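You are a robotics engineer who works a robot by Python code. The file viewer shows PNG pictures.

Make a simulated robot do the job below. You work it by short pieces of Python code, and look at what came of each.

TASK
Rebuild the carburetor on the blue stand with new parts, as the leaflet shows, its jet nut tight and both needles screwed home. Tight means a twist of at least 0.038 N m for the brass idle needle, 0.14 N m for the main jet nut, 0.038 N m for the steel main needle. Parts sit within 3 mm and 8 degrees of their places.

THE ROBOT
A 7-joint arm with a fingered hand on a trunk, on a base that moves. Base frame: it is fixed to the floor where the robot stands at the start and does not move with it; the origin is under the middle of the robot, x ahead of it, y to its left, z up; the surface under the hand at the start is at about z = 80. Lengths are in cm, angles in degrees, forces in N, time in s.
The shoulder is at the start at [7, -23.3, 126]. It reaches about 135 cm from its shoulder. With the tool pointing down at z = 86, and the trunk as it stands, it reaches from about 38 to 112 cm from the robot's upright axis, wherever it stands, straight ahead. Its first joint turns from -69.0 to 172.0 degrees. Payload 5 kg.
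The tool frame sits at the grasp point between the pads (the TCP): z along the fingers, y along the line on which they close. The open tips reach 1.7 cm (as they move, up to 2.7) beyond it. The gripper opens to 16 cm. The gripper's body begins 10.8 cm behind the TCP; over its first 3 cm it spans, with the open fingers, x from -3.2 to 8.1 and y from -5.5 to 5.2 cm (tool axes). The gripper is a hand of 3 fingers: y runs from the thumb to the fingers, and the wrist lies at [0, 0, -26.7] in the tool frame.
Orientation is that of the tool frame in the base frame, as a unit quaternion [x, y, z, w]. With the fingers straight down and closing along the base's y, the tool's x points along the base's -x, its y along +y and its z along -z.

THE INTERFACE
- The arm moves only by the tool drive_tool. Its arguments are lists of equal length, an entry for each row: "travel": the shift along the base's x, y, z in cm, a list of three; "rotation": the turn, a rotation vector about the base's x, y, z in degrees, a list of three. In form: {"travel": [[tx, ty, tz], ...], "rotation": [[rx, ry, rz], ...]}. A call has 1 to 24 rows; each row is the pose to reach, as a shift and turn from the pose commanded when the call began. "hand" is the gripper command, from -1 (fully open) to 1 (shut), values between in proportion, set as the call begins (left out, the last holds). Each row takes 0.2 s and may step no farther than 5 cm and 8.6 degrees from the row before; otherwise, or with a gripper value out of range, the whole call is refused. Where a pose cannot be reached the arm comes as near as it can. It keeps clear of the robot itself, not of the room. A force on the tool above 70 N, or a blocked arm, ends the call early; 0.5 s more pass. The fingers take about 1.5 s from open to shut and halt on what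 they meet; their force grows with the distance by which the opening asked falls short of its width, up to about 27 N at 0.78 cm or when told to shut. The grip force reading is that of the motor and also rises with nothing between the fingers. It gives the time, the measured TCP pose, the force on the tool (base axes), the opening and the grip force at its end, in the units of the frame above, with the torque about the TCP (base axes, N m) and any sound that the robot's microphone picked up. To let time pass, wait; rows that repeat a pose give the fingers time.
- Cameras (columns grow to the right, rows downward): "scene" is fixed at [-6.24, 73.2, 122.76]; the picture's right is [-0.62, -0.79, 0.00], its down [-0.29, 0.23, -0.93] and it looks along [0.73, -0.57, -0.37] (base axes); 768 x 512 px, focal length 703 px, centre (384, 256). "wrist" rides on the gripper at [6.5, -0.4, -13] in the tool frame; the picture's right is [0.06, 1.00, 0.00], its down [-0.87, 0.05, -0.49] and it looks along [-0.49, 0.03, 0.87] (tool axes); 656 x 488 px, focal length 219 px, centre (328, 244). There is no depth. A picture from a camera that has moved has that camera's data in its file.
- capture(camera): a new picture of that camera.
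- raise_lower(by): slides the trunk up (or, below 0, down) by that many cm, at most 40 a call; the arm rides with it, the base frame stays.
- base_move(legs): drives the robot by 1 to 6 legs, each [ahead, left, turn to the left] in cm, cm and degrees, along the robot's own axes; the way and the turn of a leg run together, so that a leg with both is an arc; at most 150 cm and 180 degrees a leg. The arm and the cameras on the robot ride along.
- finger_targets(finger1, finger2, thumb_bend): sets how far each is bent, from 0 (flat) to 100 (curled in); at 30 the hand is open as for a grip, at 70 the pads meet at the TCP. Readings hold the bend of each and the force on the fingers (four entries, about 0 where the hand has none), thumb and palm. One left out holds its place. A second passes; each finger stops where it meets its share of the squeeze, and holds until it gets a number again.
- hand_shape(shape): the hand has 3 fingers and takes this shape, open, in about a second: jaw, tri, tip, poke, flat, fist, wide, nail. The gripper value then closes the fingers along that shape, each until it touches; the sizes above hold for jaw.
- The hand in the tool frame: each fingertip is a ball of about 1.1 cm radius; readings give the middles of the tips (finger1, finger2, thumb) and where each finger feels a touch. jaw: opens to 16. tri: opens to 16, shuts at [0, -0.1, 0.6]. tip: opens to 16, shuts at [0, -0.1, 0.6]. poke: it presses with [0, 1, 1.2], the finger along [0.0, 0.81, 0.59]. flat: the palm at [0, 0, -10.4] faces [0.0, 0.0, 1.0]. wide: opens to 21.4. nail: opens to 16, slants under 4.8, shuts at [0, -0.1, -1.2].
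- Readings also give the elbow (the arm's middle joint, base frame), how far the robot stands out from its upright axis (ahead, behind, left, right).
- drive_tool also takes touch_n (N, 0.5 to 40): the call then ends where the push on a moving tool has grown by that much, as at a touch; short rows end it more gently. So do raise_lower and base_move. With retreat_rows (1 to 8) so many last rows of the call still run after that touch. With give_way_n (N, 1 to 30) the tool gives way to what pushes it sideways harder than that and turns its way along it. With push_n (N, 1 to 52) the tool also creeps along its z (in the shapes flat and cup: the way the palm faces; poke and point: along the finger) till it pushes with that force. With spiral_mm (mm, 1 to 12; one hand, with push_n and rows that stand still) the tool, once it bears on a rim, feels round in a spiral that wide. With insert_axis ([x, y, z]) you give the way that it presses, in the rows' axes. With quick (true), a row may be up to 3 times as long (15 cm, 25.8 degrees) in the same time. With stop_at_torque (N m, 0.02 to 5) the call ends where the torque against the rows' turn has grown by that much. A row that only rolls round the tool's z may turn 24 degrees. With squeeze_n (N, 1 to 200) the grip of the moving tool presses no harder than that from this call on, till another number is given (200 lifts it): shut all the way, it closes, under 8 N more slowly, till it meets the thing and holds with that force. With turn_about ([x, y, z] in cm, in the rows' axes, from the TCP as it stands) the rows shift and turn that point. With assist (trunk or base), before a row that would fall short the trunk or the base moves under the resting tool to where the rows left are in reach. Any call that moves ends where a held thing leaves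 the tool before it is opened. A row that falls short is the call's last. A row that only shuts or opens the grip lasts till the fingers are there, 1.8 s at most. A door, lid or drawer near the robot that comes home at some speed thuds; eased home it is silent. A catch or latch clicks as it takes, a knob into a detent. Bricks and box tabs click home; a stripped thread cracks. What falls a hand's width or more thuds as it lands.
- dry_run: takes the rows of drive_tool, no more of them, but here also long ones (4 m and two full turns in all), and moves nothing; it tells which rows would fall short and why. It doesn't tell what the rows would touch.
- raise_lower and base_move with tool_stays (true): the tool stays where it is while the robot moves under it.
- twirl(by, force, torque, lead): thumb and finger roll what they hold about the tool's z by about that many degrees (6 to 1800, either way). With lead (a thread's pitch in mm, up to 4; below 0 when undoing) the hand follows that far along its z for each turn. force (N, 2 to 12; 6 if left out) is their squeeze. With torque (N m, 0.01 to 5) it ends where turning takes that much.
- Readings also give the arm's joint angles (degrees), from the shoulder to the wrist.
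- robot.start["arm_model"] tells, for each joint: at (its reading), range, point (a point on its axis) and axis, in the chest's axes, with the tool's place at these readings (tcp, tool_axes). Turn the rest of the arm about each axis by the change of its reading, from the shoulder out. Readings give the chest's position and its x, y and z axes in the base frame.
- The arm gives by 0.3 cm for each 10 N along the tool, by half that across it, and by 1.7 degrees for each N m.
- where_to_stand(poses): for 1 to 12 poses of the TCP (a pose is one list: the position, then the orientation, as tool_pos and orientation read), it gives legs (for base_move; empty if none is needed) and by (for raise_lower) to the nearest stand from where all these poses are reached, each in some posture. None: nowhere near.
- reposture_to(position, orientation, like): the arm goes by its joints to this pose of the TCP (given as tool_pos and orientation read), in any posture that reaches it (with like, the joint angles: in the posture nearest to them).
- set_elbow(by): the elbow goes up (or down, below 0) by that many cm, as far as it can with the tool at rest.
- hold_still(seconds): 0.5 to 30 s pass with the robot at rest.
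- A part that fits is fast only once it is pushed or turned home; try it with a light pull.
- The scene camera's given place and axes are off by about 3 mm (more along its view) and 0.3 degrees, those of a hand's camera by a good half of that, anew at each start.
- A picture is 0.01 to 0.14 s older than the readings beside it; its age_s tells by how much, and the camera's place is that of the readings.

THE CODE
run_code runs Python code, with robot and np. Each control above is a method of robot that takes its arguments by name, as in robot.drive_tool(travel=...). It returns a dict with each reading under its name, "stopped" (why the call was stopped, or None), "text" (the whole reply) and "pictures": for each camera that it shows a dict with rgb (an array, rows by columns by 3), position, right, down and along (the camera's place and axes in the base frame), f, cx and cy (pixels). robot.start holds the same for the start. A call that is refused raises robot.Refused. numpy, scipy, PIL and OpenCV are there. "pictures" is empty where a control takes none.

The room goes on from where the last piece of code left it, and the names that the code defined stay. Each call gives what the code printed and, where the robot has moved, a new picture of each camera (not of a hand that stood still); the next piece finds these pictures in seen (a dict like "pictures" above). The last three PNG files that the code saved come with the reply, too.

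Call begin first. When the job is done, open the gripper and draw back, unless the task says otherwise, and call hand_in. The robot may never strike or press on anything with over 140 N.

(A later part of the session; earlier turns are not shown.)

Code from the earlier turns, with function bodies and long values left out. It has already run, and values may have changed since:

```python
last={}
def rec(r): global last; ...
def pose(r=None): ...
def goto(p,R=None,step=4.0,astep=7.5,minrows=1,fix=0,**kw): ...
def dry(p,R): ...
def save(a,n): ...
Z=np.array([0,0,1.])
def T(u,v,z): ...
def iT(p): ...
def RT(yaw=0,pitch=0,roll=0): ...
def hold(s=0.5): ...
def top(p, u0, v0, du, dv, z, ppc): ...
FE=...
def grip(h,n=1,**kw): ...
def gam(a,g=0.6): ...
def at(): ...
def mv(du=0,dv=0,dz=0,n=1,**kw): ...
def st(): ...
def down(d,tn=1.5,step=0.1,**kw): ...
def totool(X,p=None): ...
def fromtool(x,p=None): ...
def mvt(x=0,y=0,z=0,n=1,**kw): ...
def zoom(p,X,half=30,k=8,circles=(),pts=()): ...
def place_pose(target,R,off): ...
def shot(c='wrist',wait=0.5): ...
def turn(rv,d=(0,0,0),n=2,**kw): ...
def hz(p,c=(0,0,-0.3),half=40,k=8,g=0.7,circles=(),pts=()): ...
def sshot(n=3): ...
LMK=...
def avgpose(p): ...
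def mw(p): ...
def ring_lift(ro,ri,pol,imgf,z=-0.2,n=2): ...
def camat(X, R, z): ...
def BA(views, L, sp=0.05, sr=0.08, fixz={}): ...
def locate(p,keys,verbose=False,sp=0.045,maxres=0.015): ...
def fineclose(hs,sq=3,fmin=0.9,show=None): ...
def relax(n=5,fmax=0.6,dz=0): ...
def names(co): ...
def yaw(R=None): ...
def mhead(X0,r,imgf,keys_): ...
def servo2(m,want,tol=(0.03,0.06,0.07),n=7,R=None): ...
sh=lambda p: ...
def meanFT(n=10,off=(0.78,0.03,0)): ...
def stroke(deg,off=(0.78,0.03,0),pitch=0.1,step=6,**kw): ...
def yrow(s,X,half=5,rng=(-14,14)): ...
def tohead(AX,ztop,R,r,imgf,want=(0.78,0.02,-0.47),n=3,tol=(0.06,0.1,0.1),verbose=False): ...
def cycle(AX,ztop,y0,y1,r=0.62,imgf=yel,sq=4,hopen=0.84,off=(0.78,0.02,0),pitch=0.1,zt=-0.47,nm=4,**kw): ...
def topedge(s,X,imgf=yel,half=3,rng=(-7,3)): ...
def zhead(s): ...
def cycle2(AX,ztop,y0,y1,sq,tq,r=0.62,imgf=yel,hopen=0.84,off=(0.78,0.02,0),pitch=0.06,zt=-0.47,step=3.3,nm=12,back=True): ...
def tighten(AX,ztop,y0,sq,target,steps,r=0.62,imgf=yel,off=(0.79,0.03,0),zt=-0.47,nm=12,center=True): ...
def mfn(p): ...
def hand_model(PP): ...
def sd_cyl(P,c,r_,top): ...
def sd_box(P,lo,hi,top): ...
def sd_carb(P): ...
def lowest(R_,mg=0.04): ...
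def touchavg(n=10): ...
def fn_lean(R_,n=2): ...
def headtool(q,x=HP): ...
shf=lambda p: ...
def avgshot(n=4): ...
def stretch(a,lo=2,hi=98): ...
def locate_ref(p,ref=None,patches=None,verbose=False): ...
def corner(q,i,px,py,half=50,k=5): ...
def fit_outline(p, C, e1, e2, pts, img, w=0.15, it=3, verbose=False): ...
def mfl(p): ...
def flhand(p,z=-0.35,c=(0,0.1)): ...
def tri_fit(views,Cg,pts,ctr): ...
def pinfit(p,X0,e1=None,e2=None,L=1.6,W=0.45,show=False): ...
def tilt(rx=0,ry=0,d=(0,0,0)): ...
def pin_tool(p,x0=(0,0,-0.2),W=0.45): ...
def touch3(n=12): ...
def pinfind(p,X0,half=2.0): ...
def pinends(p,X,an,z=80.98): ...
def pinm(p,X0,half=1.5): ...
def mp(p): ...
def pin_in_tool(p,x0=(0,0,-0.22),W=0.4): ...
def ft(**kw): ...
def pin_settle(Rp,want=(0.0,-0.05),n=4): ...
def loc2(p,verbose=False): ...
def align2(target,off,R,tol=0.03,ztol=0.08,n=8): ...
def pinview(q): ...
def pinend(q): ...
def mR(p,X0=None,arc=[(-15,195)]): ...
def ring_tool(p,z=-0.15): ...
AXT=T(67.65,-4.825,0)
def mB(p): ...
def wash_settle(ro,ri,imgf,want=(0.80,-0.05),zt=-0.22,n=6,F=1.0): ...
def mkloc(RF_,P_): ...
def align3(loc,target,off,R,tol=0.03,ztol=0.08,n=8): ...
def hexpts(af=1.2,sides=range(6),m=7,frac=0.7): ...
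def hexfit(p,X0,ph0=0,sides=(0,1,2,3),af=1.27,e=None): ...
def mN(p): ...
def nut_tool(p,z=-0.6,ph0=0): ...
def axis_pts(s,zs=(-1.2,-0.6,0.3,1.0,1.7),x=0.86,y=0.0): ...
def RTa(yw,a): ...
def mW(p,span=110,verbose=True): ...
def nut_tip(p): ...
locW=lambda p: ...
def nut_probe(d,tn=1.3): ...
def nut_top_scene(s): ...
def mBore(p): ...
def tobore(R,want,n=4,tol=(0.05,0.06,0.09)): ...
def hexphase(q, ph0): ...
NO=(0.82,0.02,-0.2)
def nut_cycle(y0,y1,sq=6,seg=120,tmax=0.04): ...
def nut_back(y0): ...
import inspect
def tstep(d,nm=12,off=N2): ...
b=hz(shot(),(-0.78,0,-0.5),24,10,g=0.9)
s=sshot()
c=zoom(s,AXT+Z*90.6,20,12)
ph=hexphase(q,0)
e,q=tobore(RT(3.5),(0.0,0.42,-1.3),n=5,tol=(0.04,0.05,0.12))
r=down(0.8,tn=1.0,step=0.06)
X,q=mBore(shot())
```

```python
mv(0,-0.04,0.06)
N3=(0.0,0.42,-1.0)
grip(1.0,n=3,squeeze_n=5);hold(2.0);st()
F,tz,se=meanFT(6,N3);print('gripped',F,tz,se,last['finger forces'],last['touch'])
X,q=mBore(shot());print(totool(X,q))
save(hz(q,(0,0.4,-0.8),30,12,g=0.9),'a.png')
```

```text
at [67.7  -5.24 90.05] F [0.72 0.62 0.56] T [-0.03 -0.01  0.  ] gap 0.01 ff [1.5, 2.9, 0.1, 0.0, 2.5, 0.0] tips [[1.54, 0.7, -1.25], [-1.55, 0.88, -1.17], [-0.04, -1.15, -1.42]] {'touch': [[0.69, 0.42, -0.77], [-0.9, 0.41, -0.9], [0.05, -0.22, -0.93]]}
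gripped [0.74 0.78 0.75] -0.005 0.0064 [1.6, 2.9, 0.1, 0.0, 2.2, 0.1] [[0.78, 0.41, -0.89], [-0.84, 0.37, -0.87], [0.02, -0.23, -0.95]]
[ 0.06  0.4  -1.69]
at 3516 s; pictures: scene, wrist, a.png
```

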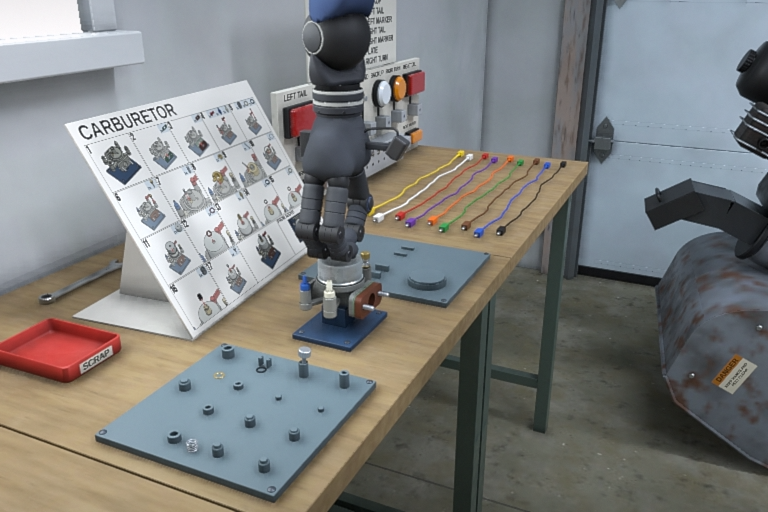

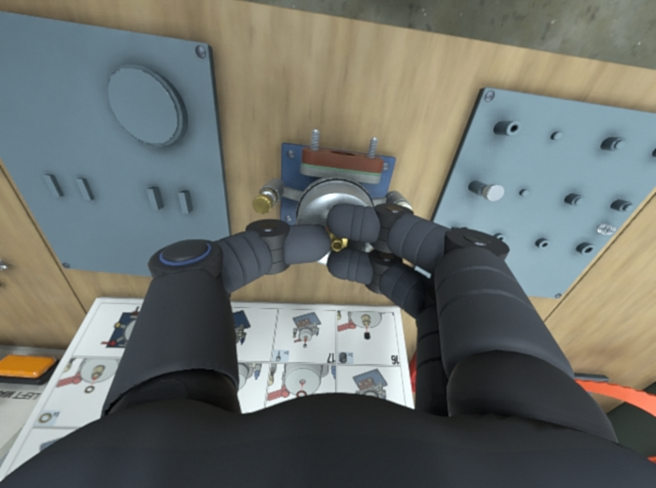

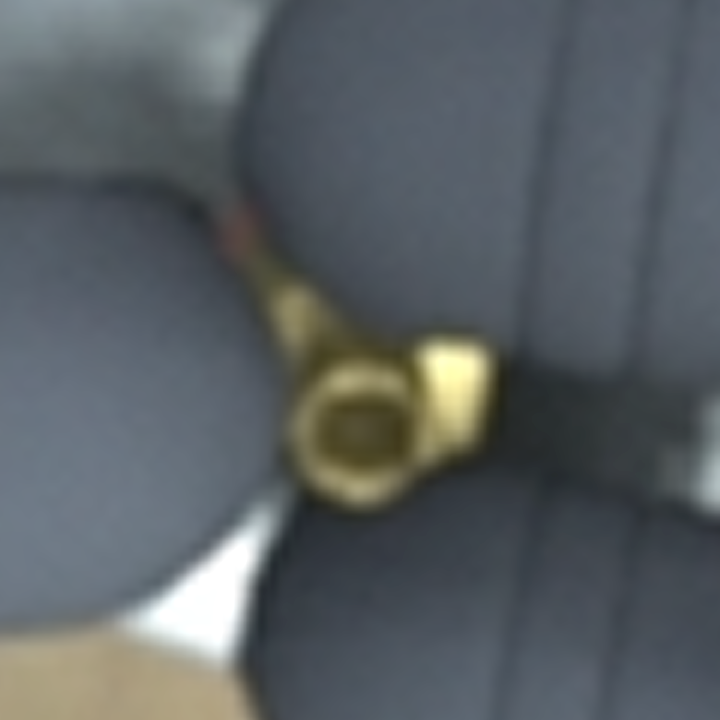

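```python
grip(0.74,n=3);mv(0,0,0.3);hold(0.5);st()
e,q=tobore(RT(yaw()),(0.8,0.02,-1.3));print(e.round(2),at())
stroke(106-yaw(),off=NO,pitch=0,step=8)
e,q=tobore(RT(106),(0.8,0.02,-1.3),n=6,tol=(0.03,0.04,0.08));print(e.round(2),at(),yaw());print(hexphase(q,4))
a=hz(q,(0.8,0,-0.5),24,10,g=0.9)
N1=(0.8,0.02,-0.2)
grip(1.0,n=3,squeeze_n=8);hold(1.5);st()
grip(1.0,n=3,squeeze_n=24);hold(1.5);st()
F,tz,se=meanFT(8,N1);print('gripped',F,tz,se,last['finger forces'],last['touch'])
b=hz(shot(),(0.8,0,-0.5),24,10,g=0.9)
save(np.hstack([a,b]),'a.png')
```

```text
at [67.71 -5.28 90.22] F [ 0.03  0.4  -0.1 ] T [-0.02 -0.04  0.04] gap 2.06 ff [0.0, 0.0, 0.0, 0.1, 0.0, 0.0] tips [[1.47, 2.07, -1.24], [-1.45, 2.16, -1.14], [-0.05, -2.32, -1.29]] 
[-0.09  0.02  0.2 ] [68.35 -4.8  90.66]
[ 0.01 -0.01 -0.04] [67.55 -4.21 90.36] 105.9709285536558
(np.float64(0.4), np.float64(0.012))
at [67.56 -4.22 90.36] F [-0.46 -0.49  0.09] T [-0.03  0.04 -0.02] gap 0.25 ff [4.7, 0.1, 0.0, 0.0, 4.5, 0.0] tips [[1.54, 1.47, -1.07], [-1.4, 0.79, -1.26], [-0.03, -1.49, -1.37]] {'touch': [[0.9, 0.6, -0.13], None, [0.65, -0.67, -0.21]]}
at [67.64 -4.19 90.49] F [2.76 0.01 2.07] T [ 0.01 -0.    0.06] gap 0.0 ff [15.9, 0.0, 0.1, 0.0, 19.6, 0.0] tips [[1.53, 1.46, -0.98], [-1.55, 0.01, -1.58], [0.01, -1.33, -1.18]] {'touch': [[0.87, 0.72, -0.09], None, [0.62, -0.61, -0.21]]}
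gripped [2.69 0.15 2.12] 0.0113 0.007 [15.9, 0.1, 0.1, 0.0, 19.6, 0.0] [[0.83, 0.73, -0.16], None, [0.71, -0.61, -0.21]]
at 3536 s; pictures: scene, wrist, a.png
```

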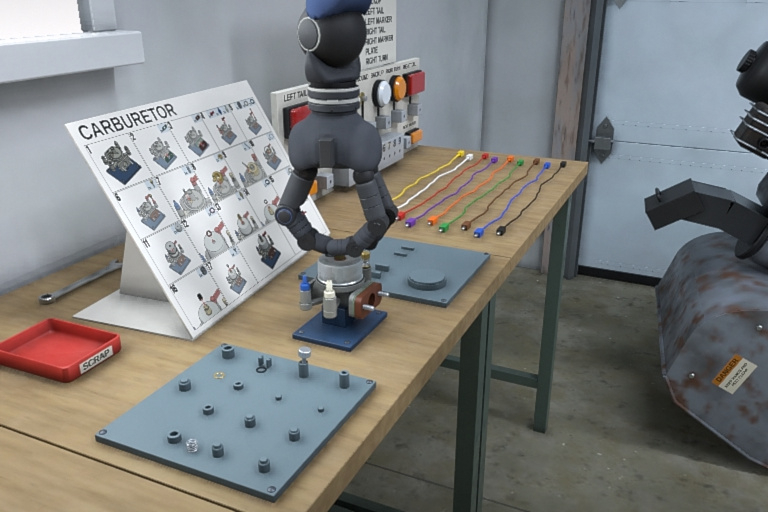

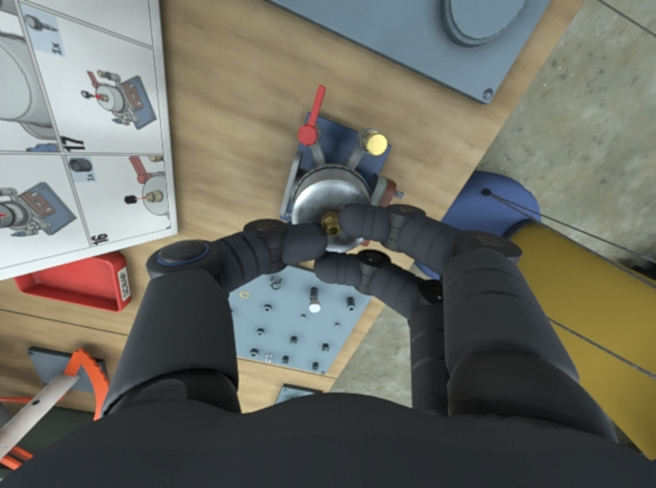

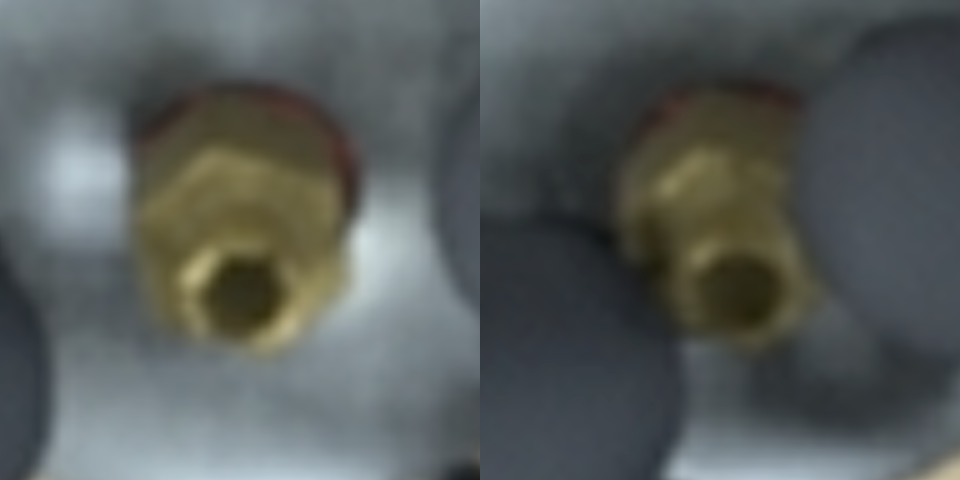

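```python
hist=[]
for i in range(10):
    tz=tstep(6,nm=8,off=N1);hist.append(tz)
    if tz>0.178 or (len(hist)>2 and tz<max(hist)-0.035): break
b=hz(shot(),(0.8,0,-0.5),24,10,g=0.9)
save(np.hstack([a,b]),'a.png')
```

```text
yaw 100.2 F [2.31 1.67 0.62] Tz 0.1235 +- 0.0079 gap  [17.8, 0.0, 0.0, 0.0, 22.5, 0.0] [[0.9, 0.77, -0.04], None, [0.6, -0.68, -0.15]] 
yaw 94.2 F [2.59 1.17 3.22] Tz 0.1488 +- 0.0087 gap  [20.4, 0.1, 0.1, 0.0, 25.0, 0.0] [[0.87, 0.81, 0.08], None, [0.65, -0.57, -0.09]] 
yaw 88.2 F [1.55 5.97 1.98] Tz 0.1503 +- 0.0097 gap  [20.0, 0.0, 0.0, 0.1, 25.7, 0.1] [[0.91, 0.89, 0.04], None, [0.65, -0.65, -0.04]] 
yaw 82.5 F [3.   1.89 1.83] Tz 0.1448 +- 0.0106 gap  [20.4, 0.0, 0.1, 0.1, 25.5, 0.0] [[0.89, 0.83, -0.01], None, [0.6, -0.59, -0.13]] 
yaw 76.3 F [1.85 3.42 3.81] Tz 0.1666 +- 0.0098 gap  [21.4, 0.1, 0.1, 0.1, 25.7, 0.1] [[0.97, 0.8, -0.01], None, [0.58, -0.59, -0.12]] 
yaw 70.5 F [1.95 2.92 3.45] Tz 0.23 +- 0.0088 gap  [24.3, 0.0, 0.0, 0.0, 28.5, 0.0] [[0.89, 0.84, -0.01], None, [0.61, -0.62, -0.01]]
at 3567 s; pictures: scene, wrist, a.png
```

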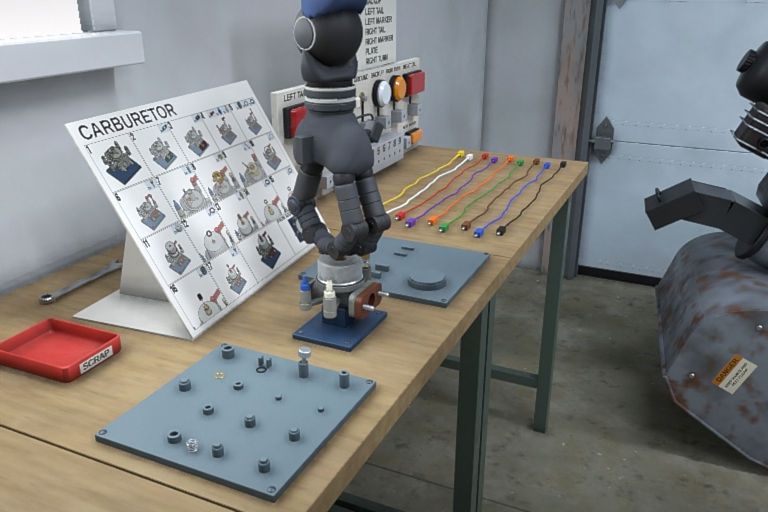

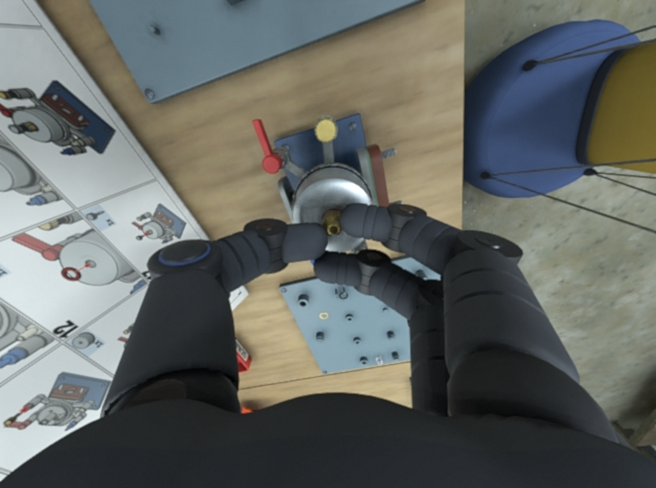

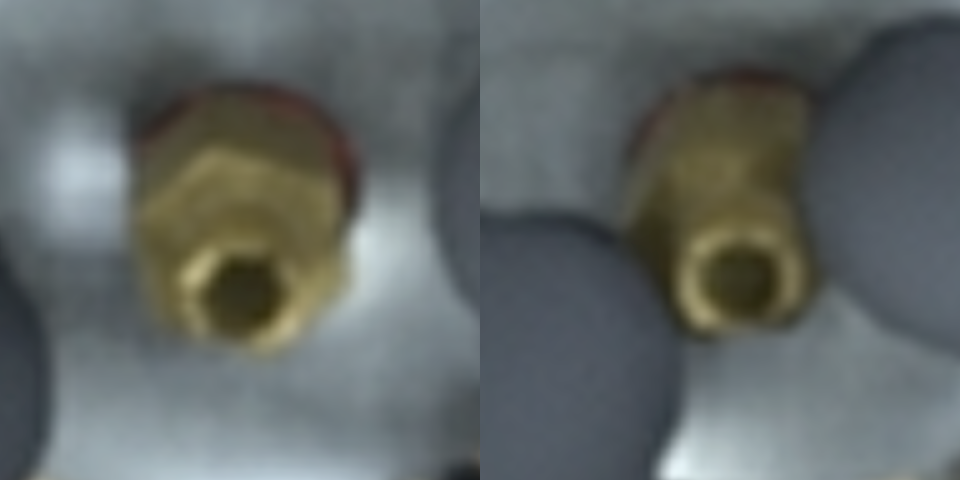

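```python
print(last['text'])
grip(0.76,n=3,squeeze_n=6);hold(0.5);st()
p=shot();X,q=mBore(p);print(hexphase(q,40),yaw(),iT(X));a=hz(q,(0.8,0,-0.5),24,10,g=0.9)
mv(0,0,4.0);st()
s=sshot();b=zoom(s,AXT+Z*90.6,20,12)
save(np.hstack([a,b]),'a.png')
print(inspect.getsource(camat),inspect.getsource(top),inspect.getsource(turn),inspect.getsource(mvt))
```

```text
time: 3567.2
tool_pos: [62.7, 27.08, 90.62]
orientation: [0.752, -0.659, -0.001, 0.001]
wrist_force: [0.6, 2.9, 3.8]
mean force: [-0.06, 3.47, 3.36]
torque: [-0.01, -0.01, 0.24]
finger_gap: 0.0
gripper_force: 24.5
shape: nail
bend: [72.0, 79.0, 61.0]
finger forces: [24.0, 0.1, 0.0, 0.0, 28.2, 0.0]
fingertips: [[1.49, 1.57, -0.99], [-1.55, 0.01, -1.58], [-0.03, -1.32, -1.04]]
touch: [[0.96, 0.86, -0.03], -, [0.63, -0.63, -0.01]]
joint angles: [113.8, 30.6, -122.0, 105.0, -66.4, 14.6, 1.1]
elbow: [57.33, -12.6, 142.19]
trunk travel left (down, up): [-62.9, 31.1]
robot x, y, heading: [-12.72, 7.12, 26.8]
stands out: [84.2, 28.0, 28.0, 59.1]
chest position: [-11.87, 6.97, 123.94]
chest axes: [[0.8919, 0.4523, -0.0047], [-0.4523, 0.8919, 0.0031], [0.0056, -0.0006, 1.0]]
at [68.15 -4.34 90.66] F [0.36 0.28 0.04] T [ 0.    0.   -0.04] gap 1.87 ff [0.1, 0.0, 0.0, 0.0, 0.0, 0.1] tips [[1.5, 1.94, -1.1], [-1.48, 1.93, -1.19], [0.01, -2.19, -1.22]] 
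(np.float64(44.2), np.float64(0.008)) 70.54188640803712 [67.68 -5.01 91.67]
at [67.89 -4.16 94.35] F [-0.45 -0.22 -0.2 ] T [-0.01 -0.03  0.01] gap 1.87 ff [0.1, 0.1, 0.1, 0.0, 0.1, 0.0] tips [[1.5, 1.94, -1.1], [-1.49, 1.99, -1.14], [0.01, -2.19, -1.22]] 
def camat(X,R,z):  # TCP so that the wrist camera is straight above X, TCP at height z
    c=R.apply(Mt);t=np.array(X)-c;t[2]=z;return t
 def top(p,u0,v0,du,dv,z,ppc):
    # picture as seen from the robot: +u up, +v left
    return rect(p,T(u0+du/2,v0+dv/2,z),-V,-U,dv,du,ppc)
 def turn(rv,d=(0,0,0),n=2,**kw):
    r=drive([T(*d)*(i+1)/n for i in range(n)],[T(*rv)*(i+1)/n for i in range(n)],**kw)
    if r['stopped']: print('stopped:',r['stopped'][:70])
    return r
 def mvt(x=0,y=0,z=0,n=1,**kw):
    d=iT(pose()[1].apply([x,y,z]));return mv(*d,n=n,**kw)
at 3572 s; pictures: scene, wrist, a.png
```

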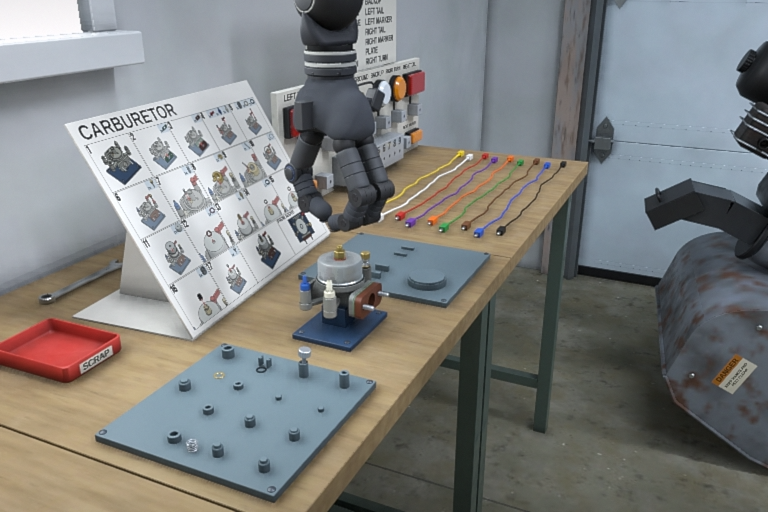

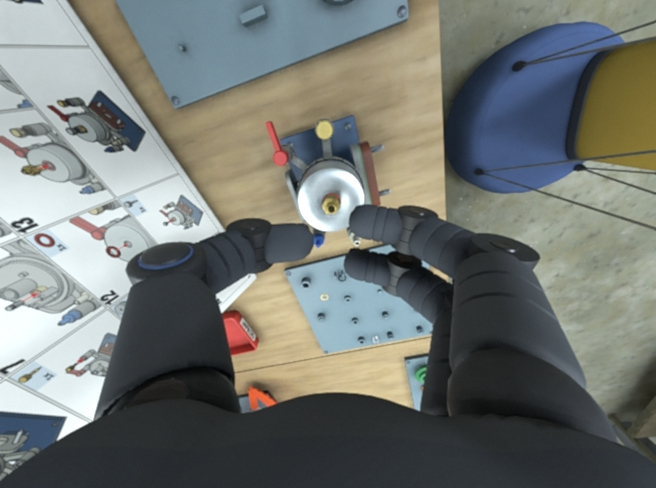

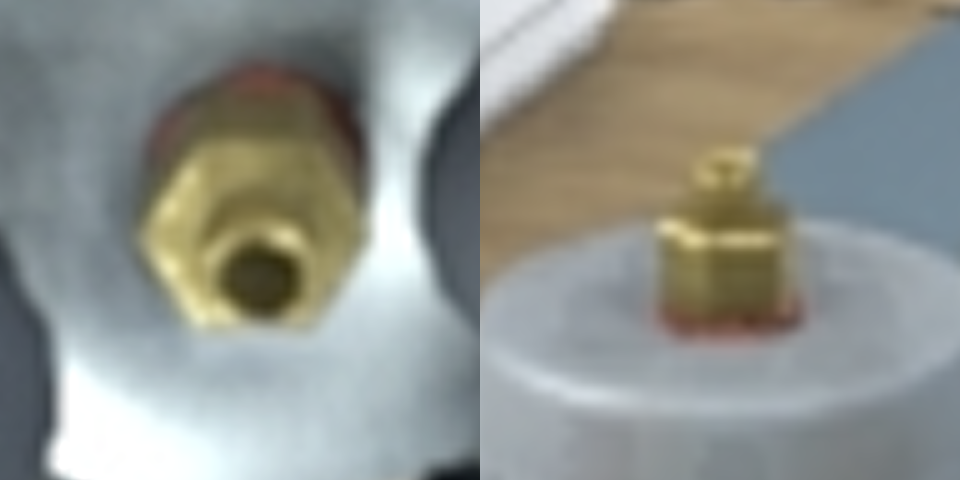

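```python
print({k:(iT(v[0]).round(2) if hasattr(v[0],'shape') else v[0],v[1:]) for k,v in LMK.items()})
```

```text
{'tube': (0.44, (1,)), 'seat': (0.29, (1,)), 'bwhite': (0.35, (1,)), 'bblue': (0.24, (1,)), 'ihole': (0.28, (1,)), 'iboss': (0.79, (-1,)), 'lboss': (0.667, (-1,)), 'bh': (0.276, (1, {})), 'wh': (0.39, (1, {})), 'rw': (0.46, (1, {'imgf': <function <lambda> at 0x7f14a2ca7f60>})), 'fn': (0.25, (-1, {})), 'w2': (0.39, (1, {'imgf': <function <lambda> at 0x7f14a2c23240>})), 'o2': (0.42, (-1, {})), 's1': (0.4, (1, {})), 's2': (0.39, (1, {})), 'wtop': (0.115, (1,)), 'ihead': (0.635, (-1, {'imgf': <function <lambda> at 0x7f14a2c23240>}))}
at 3572 s; pictures: none, as the robot has not moved
```

```python
print({k:iT(FE[k][0]).round(2).tolist() for k in FE})
O2=T(70.09,10.0,81.0)
goto(T(*at()[:2],95),step=3)
R=RT(90)
goto(place_pose(O2+Z*8,R,(0.8,0,0)),R,step=3,astep=7)
goto(place_pose(O2+Z*3.5,R,(0.8,0,0)),R,step=2,fix=1)
p=avgpose(avgshot(3));st()
save(gam(top(p,70.1,9.8,6,6,81.0,120),0.8),'a.png')
save(hz(p,totool(O2,p),30,12),'b.png')
```

```text
{'w1': [74.08, 24.71, 81.03], 'o1': [74.07, 21.16, 81.05], 'w2': [73.74, 12.96, 81.01], 'o2': [70.09, 10.0, 81.01], 'wr': [63.92, 23.75, 81.0], 'gk': [62.32, -31.75, 81.16], 'big': [62.09, -21.36, 81.9], 'tube': [67.65, -4.83, 89.48], 'seat': [67.63, -3.54, 88.35], 'bblue': [70.22, -0.44, 86.75], 'bwhite': [66.42, 0.16, 86.74], 'bore': [64.25, -4.85, 84.87], 'lboss': [70.83, -8.99, 86.71], 'iboss': [66.64, -10.0, 86.86], 'ihole': [66.64, -10.02, 87.52], 'wboss': [66.43, 0.14, 86.76], 'bboss': [70.22, -0.46, 86.74], 'bh': [70.27, 19.32, 81.55], 'wh': [70.26, 24.52, 81.64], 'rw': [63.93, 23.79, 80.9], 'fn': [70.26, 14.14, 82.18], 's1': [67.71, 24.97, 81.35], 's2': [64.51, 14.83, 81.35], 'wtop': [66.43, 0.16, 88.86], 'ihead':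 [66.65, -10.05, 88.84]}
at [70.1  10.86 84.39] F [-0.2   0.11  0.12] T [ 0.01 -0.04 -0.02] gap 1.87 ff [0.0, 0.0, 0.0, 0.0, 0.0, 0.0] tips [[1.5, 1.94, -1.1], [-1.49, 1.99, -1.14], [0.01, -2.19, -1.22]]
at 3576 s; pictures: scene, wrist, a.png, b.png
```

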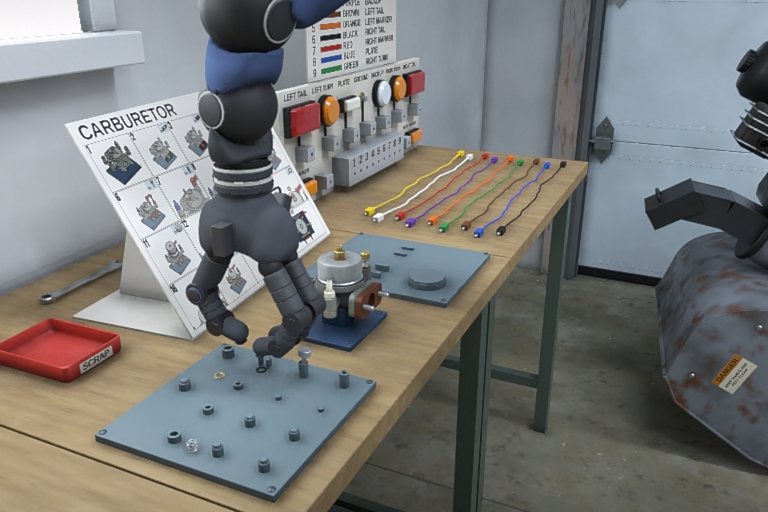

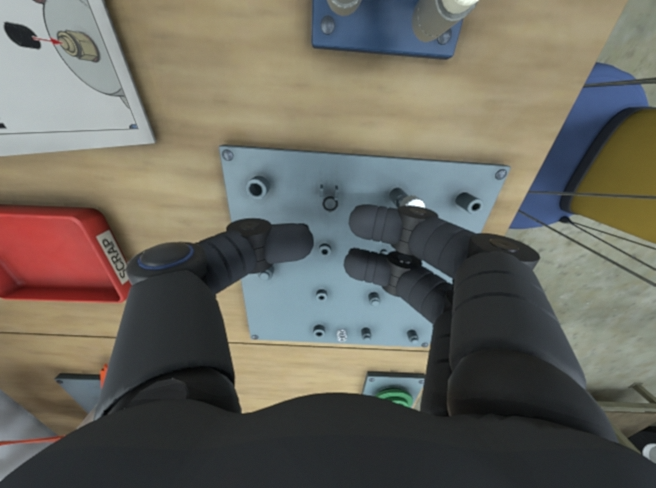

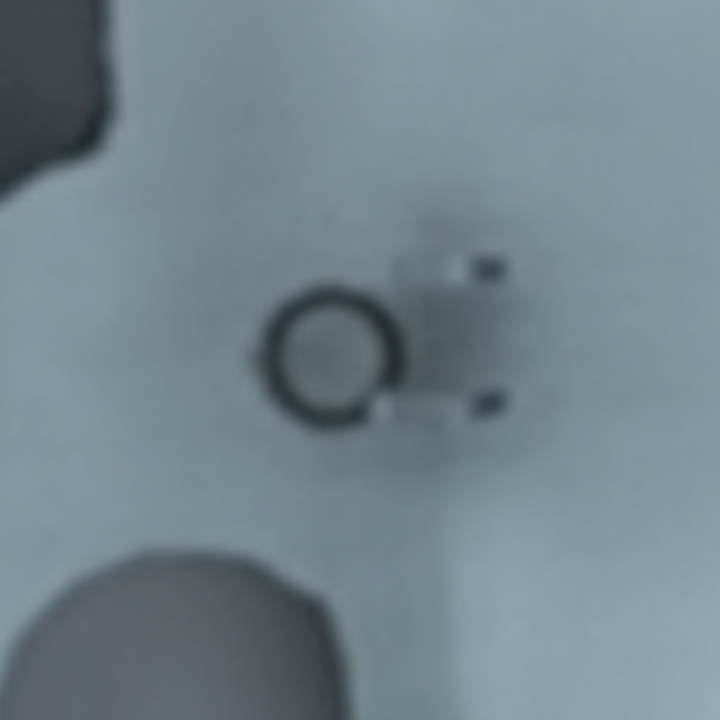

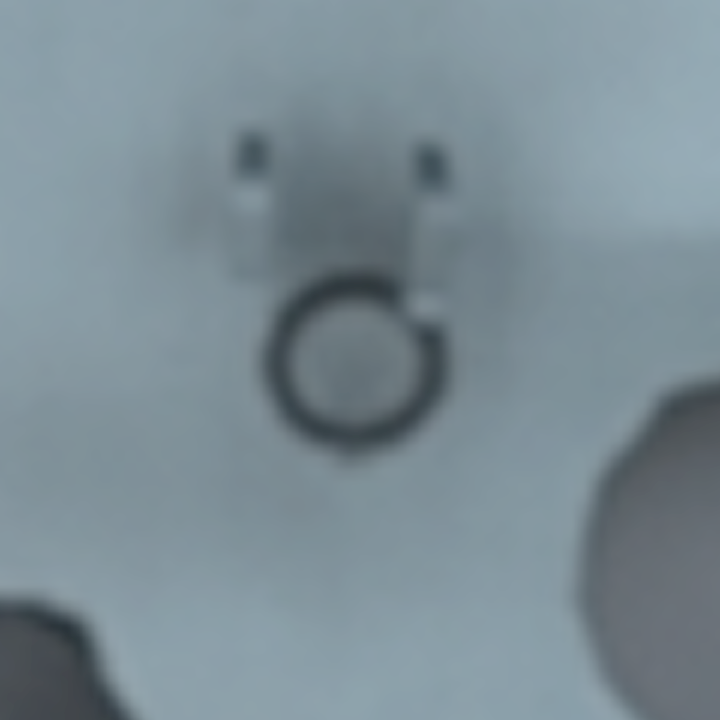

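```python
PV=[p]
mv(0,0,2.5,n=2)
for y_ in (30,-30,-88):
    R=RT(y_);goto(place_pose(O2+Z*5.5,R,(1.5,0,0)),R,step=2,astep=7,fix=1)
    PV.append(avgpose(avgshot(3)))
s=sshot()
ims=[gam(zoom(q,T(70.2,9.4,81.3),22,10),0.8) for q in PV]
save(np.vstack([np.hstack(ims[:2]),np.hstack(ims[2:])]),'a.png')
save(zoom(s,T(70.2,9.4,81.3),24,16),'b.png')
for q in PV: print(iT(q['position']).round(2))
```

```text
[70.62  4.33 97.37]
[66.06  7.02 99.37]
[65.54 12.1  99.42]
[69.34 14.87 99.52]
at 3589 s; pictures: scene, wrist, a.png, b.png
```

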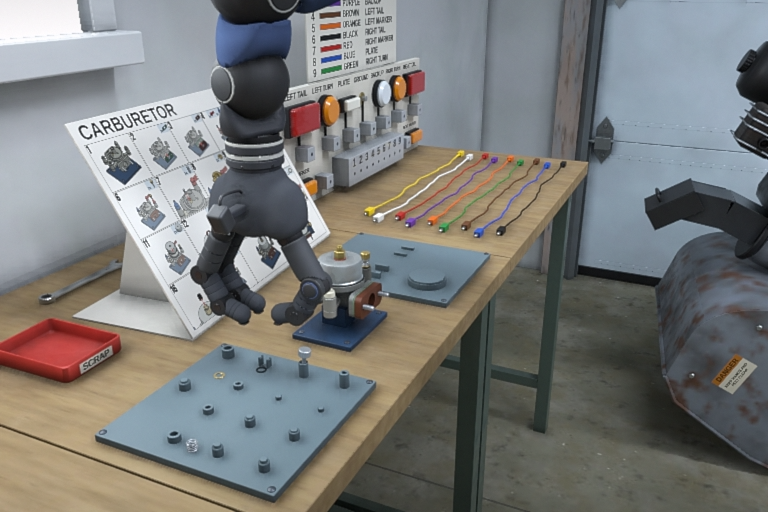

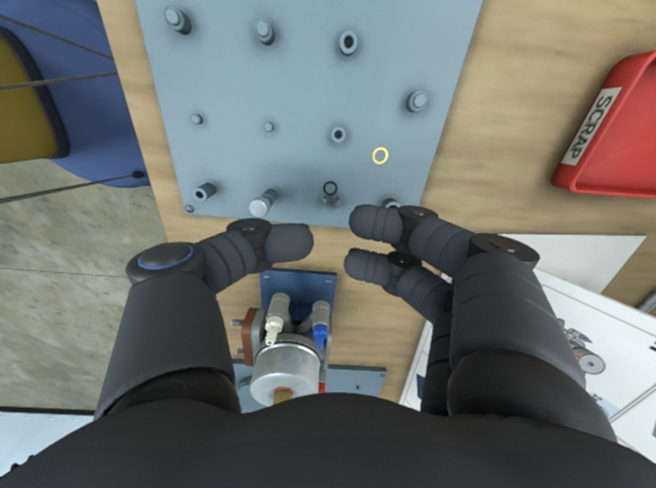

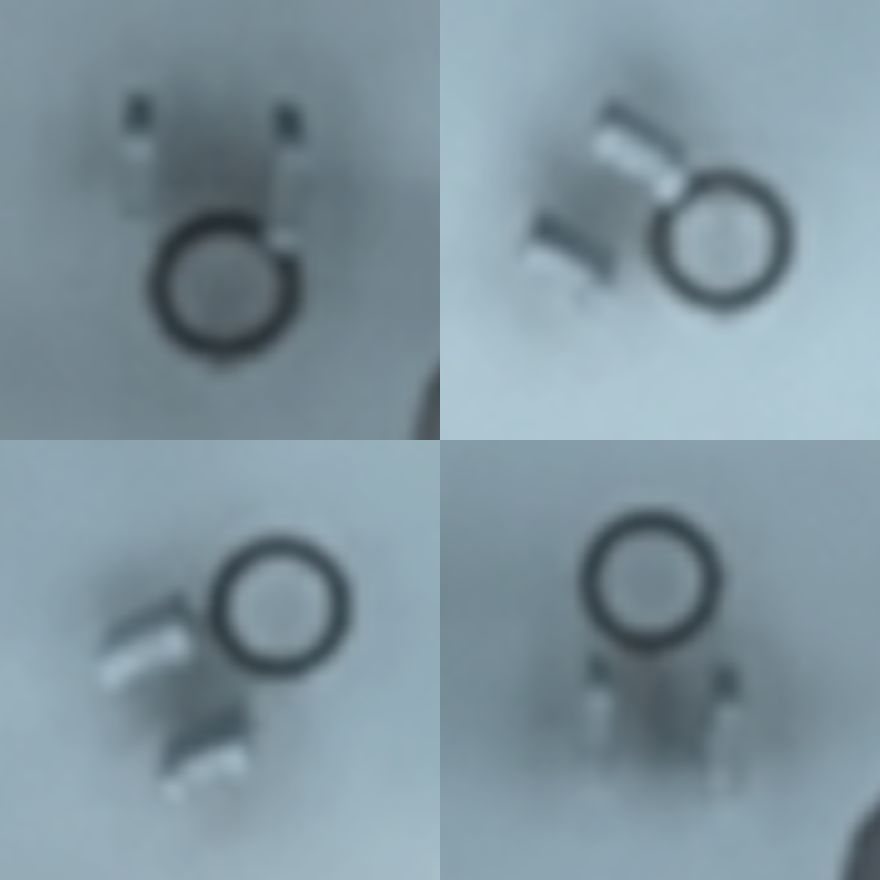

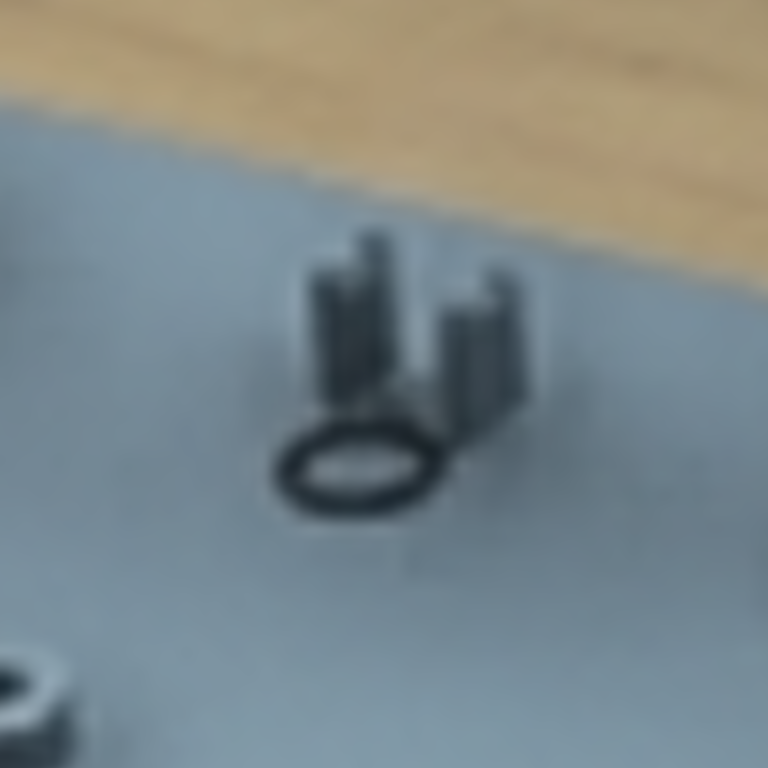

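```python
goto(T(69,16,94),RT(-55),step=3,astep=7)
r=rec(robot.hand_shape(shape='poke'));hold(0.5);st();print(last['bend'],last['shape'])
s1_=sshot();p1_=shot()
r=rec(robot.hand_shape(shape='jaw'));grip(0.8,n=2);hold(0.5);st();print(last['bend'],last['shape'])
s2_=sshot();p2_=shot()
P_=pose()[0]
save(np.hstack([gam(zoom(s1_,P_+Z*3,90,4),0.7),gam(zoom(s2_,P_+Z*3,90,4),0.7)]),'a.png')
save(np.hstack([p1_['rgb'],p2_['rgb']]),'b.png')
```

```text
at [69.   16.15 93.96] F [ 0.13 -0.41  0.15] T [-0.01  0.03  0.  ] gap 0.0 ff [0.0, 0.1, 0.1, 0.1, 0.0, 0.0] tips [[1.61, 2.23, -2.19], [-1.46, 2.12, -2.07], [0.03, 3.12, -1.75]] 
[72.0, 72.0, 100.0] poke
at [69.   16.15 93.96] F [ 0.05 -0.07 -0.25] T [-0.01  0.    0.02] gap 1.66 ff [0.1, 0.0, 0.0, 0.0, 0.1, 0.0] tips [[1.48, 1.81, 0.62], [-1.54, 1.81, 0.53], [0.0, -2.0, 0.54]] 
[66.0, 66.0, 66.0] jaw
at 3599 s; pictures: scene, wrist, a.png, b.png
```

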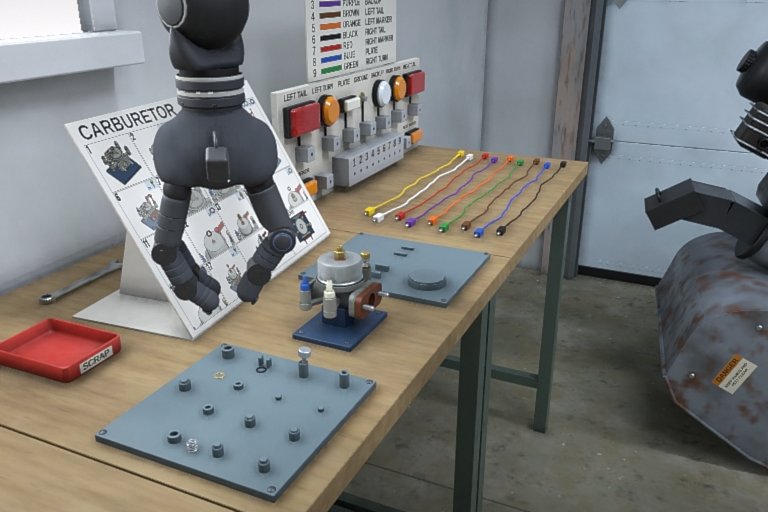

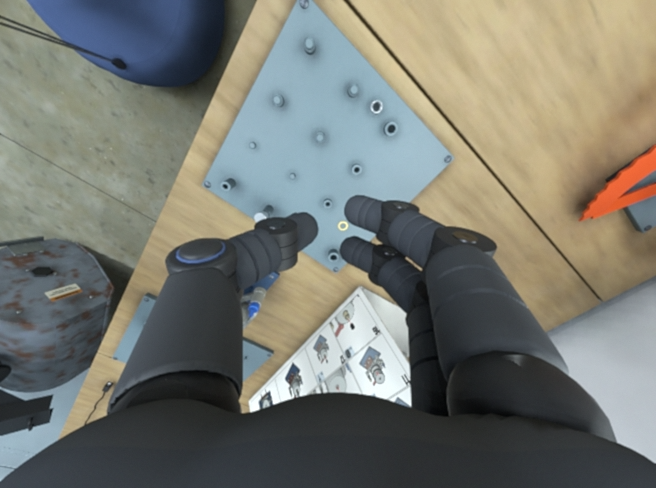

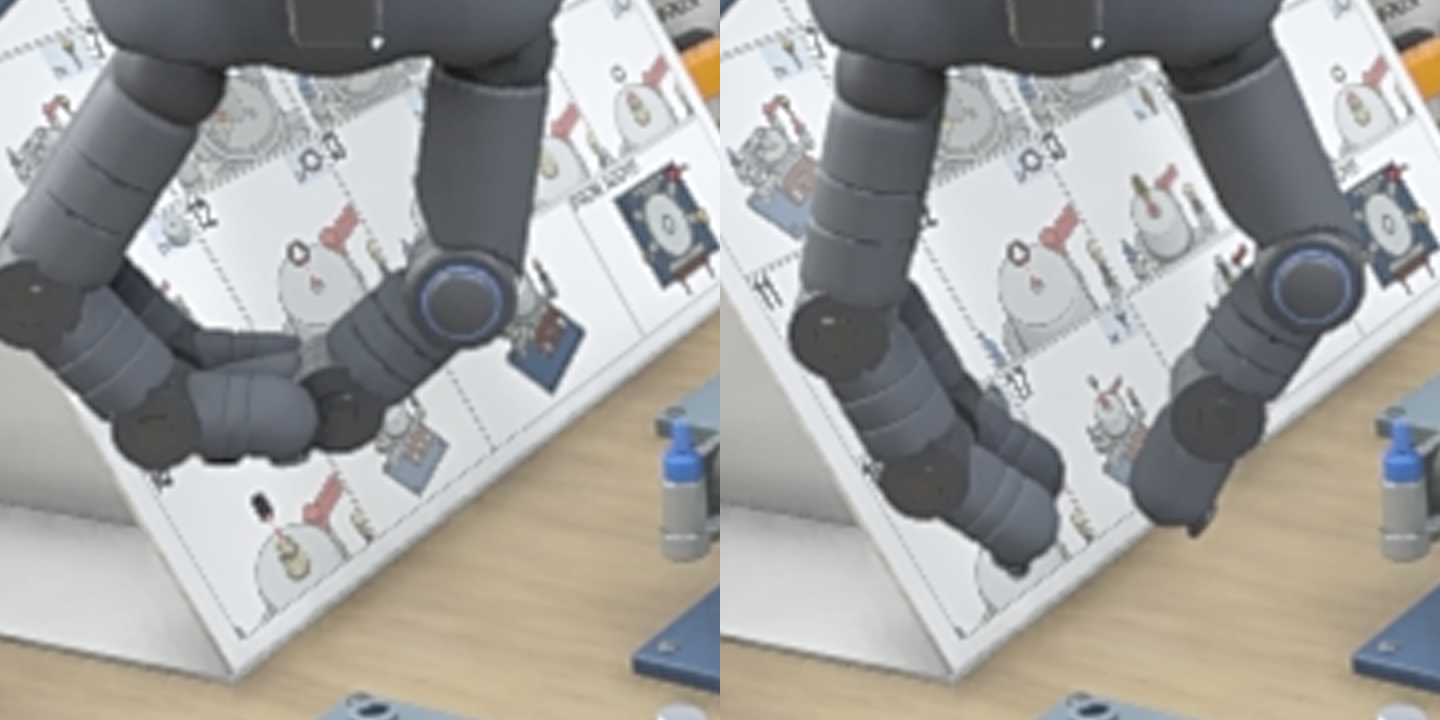

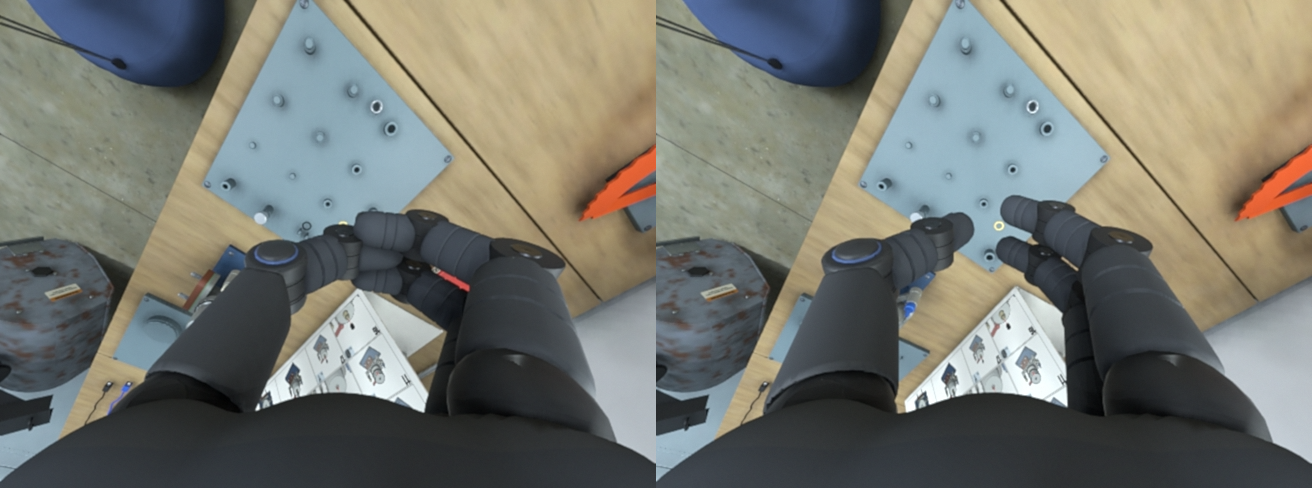

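```python
from scipy.spatial.transform import Rotation as Rot
def Rsty(y_,r_=24,p_=32): return RT(y_)*Rot.from_euler('y',-r_,degrees=True)*Rot.from_euler('x',-p_,degrees=True)
grip(0.72,n=2);hold(0.4);st()
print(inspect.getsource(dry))
# turn the long way round (through 90) to yaw 225
for y_ in (35,125,215):
    goto(T(69,15,94),RT(y_),step=3,astep=8)
print(yaw(),last['joint angles'])
RS=Rsty(222)
C0=np.array([0.7,-3.0,2.3])
tg=place_pose(T(67.7,11.7,86),RS,C0);print(iT(tg))
print(dry(tg,RS) if True else '')
```

```text
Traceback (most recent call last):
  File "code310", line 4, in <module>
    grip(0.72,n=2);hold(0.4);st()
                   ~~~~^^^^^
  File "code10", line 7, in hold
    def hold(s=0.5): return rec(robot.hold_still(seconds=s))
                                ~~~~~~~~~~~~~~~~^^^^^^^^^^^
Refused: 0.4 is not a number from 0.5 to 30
at 3600 s; pictures: scene, wrist
```

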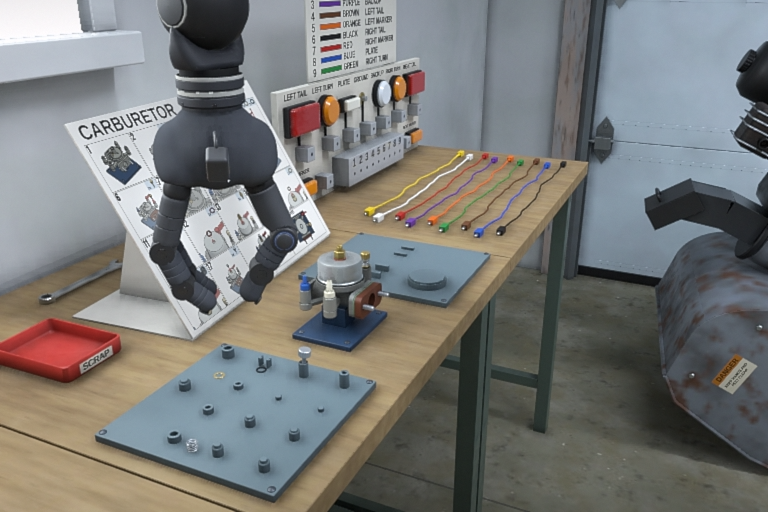

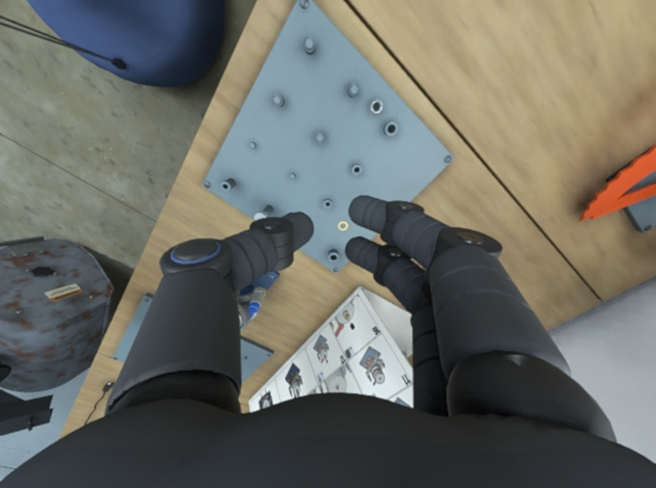

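```python
hold(0.5);st()
for y_ in (35,125,215):
    goto(T(69,15,94),RT(y_),step=3,astep=8)
print(yaw(),last['joint angles'])
RS=Rsty(222)
C0=np.array([0.7,-2.5,2.0])
tg=place_pose(T(67.7,11.7,86),RS,C0);print(iT(tg))
P_,R_=pose()
for tg_ in (tg,place_pose(T(70.1,10,80.9),RS,C0)):
    r=robot.dry_run(travel=[list(map(float,tg_-P_))],rotation=[list(map(float,(RS*R_.inv()).as_rotvec(degrees=True)))]);print(r['text'])
```

```text
at [69.   16.15 93.96] F [0.31 0.04 0.01] T [0.02 0.04 0.03] gap 2.23 ff [0.0, 0.1, 0.0, 0.1, 0.1, 0.1] tips [[1.42, 2.1, 0.56], [-1.41, 2.18, 0.6], [-0.04, -2.22, 0.47]] 
214.7516236093419 [121.2, 9.2, -128.8, 98.4, -53.2, 25.2, -128.0]
[68.85 11.31 89.04]
every row is in reach
fingertips at the last pose, as now bent (base frame): [[58.7, 42.2, 88.9], [57.8, 39.6, 90.1], [54.3, 41.4, 87.4]]
every row is in reach
fingertips at the last pose, as now bent (base frame): [[61.6, 41.7, 83.8], [60.7, 39.2, 85.0], [57.3, 41.0, 82.3]]
at 3609 s; pictures: scene, wrist
```

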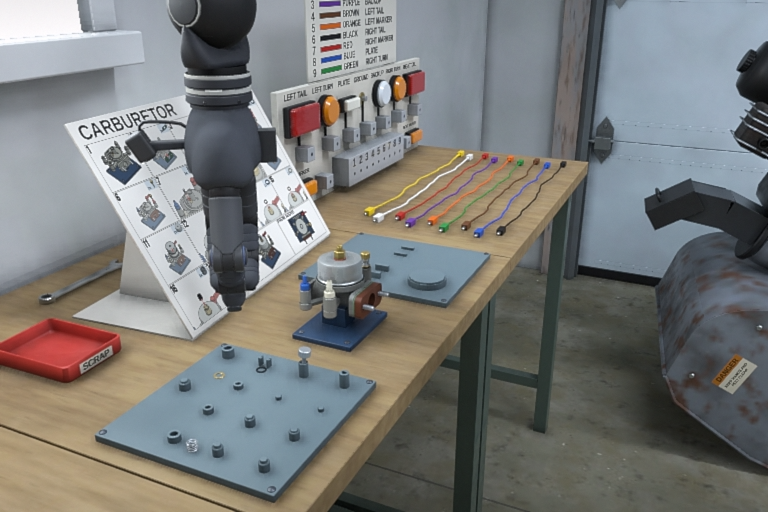

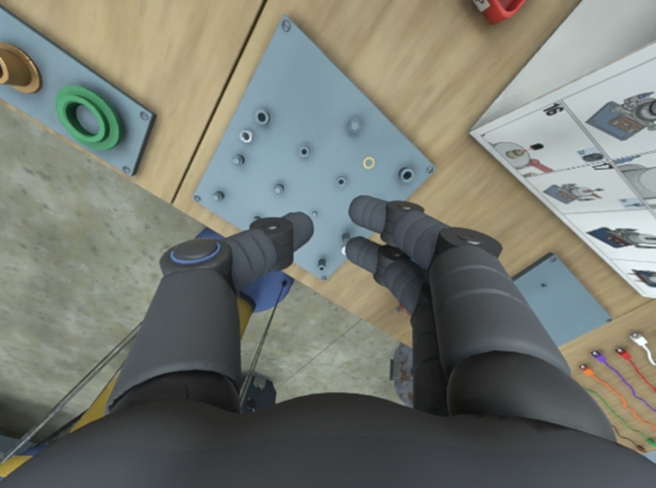

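```python
C0=np.array([0.7,-2.55,1.85])
goto(place_pose(T(67.9,11.7,88),RS,C0),RS,step=2,astep=5)
goto(place_pose(T(67.9,11.7,82.6),RS,C0),RS,step=1,touch_n=2);st()
p=shot();s=sshot()
print([iT(fromtool(t_,p)).round(2).tolist() for t_ in last['fingertips']])
save(np.hstack([hz(p,C0,45,8,pts=[C0]),gam(zoom(s,T(68,11.7,83),45,8,(),[fromtool(C0,p)]),0.7)]),'a.png')
```

```text
at [68.99 11.2  85.31] F [ 0.04 -0.58  0.1 ] T [-0.   -0.01  0.02] gap 2.24 ff [0.0, 0.1, 0.0, 0.1, 0.0, 0.0] tips [[1.42, 2.1, 0.56], [-1.41, 2.18, 0.6], [-0.04, -2.22, 0.47]] 
[[71.42, 10.77, 85.43], [69.56, 8.98, 86.59], [67.27, 12.04, 84.01]]
at 3614 s; pictures: scene, wrist, a.png
```

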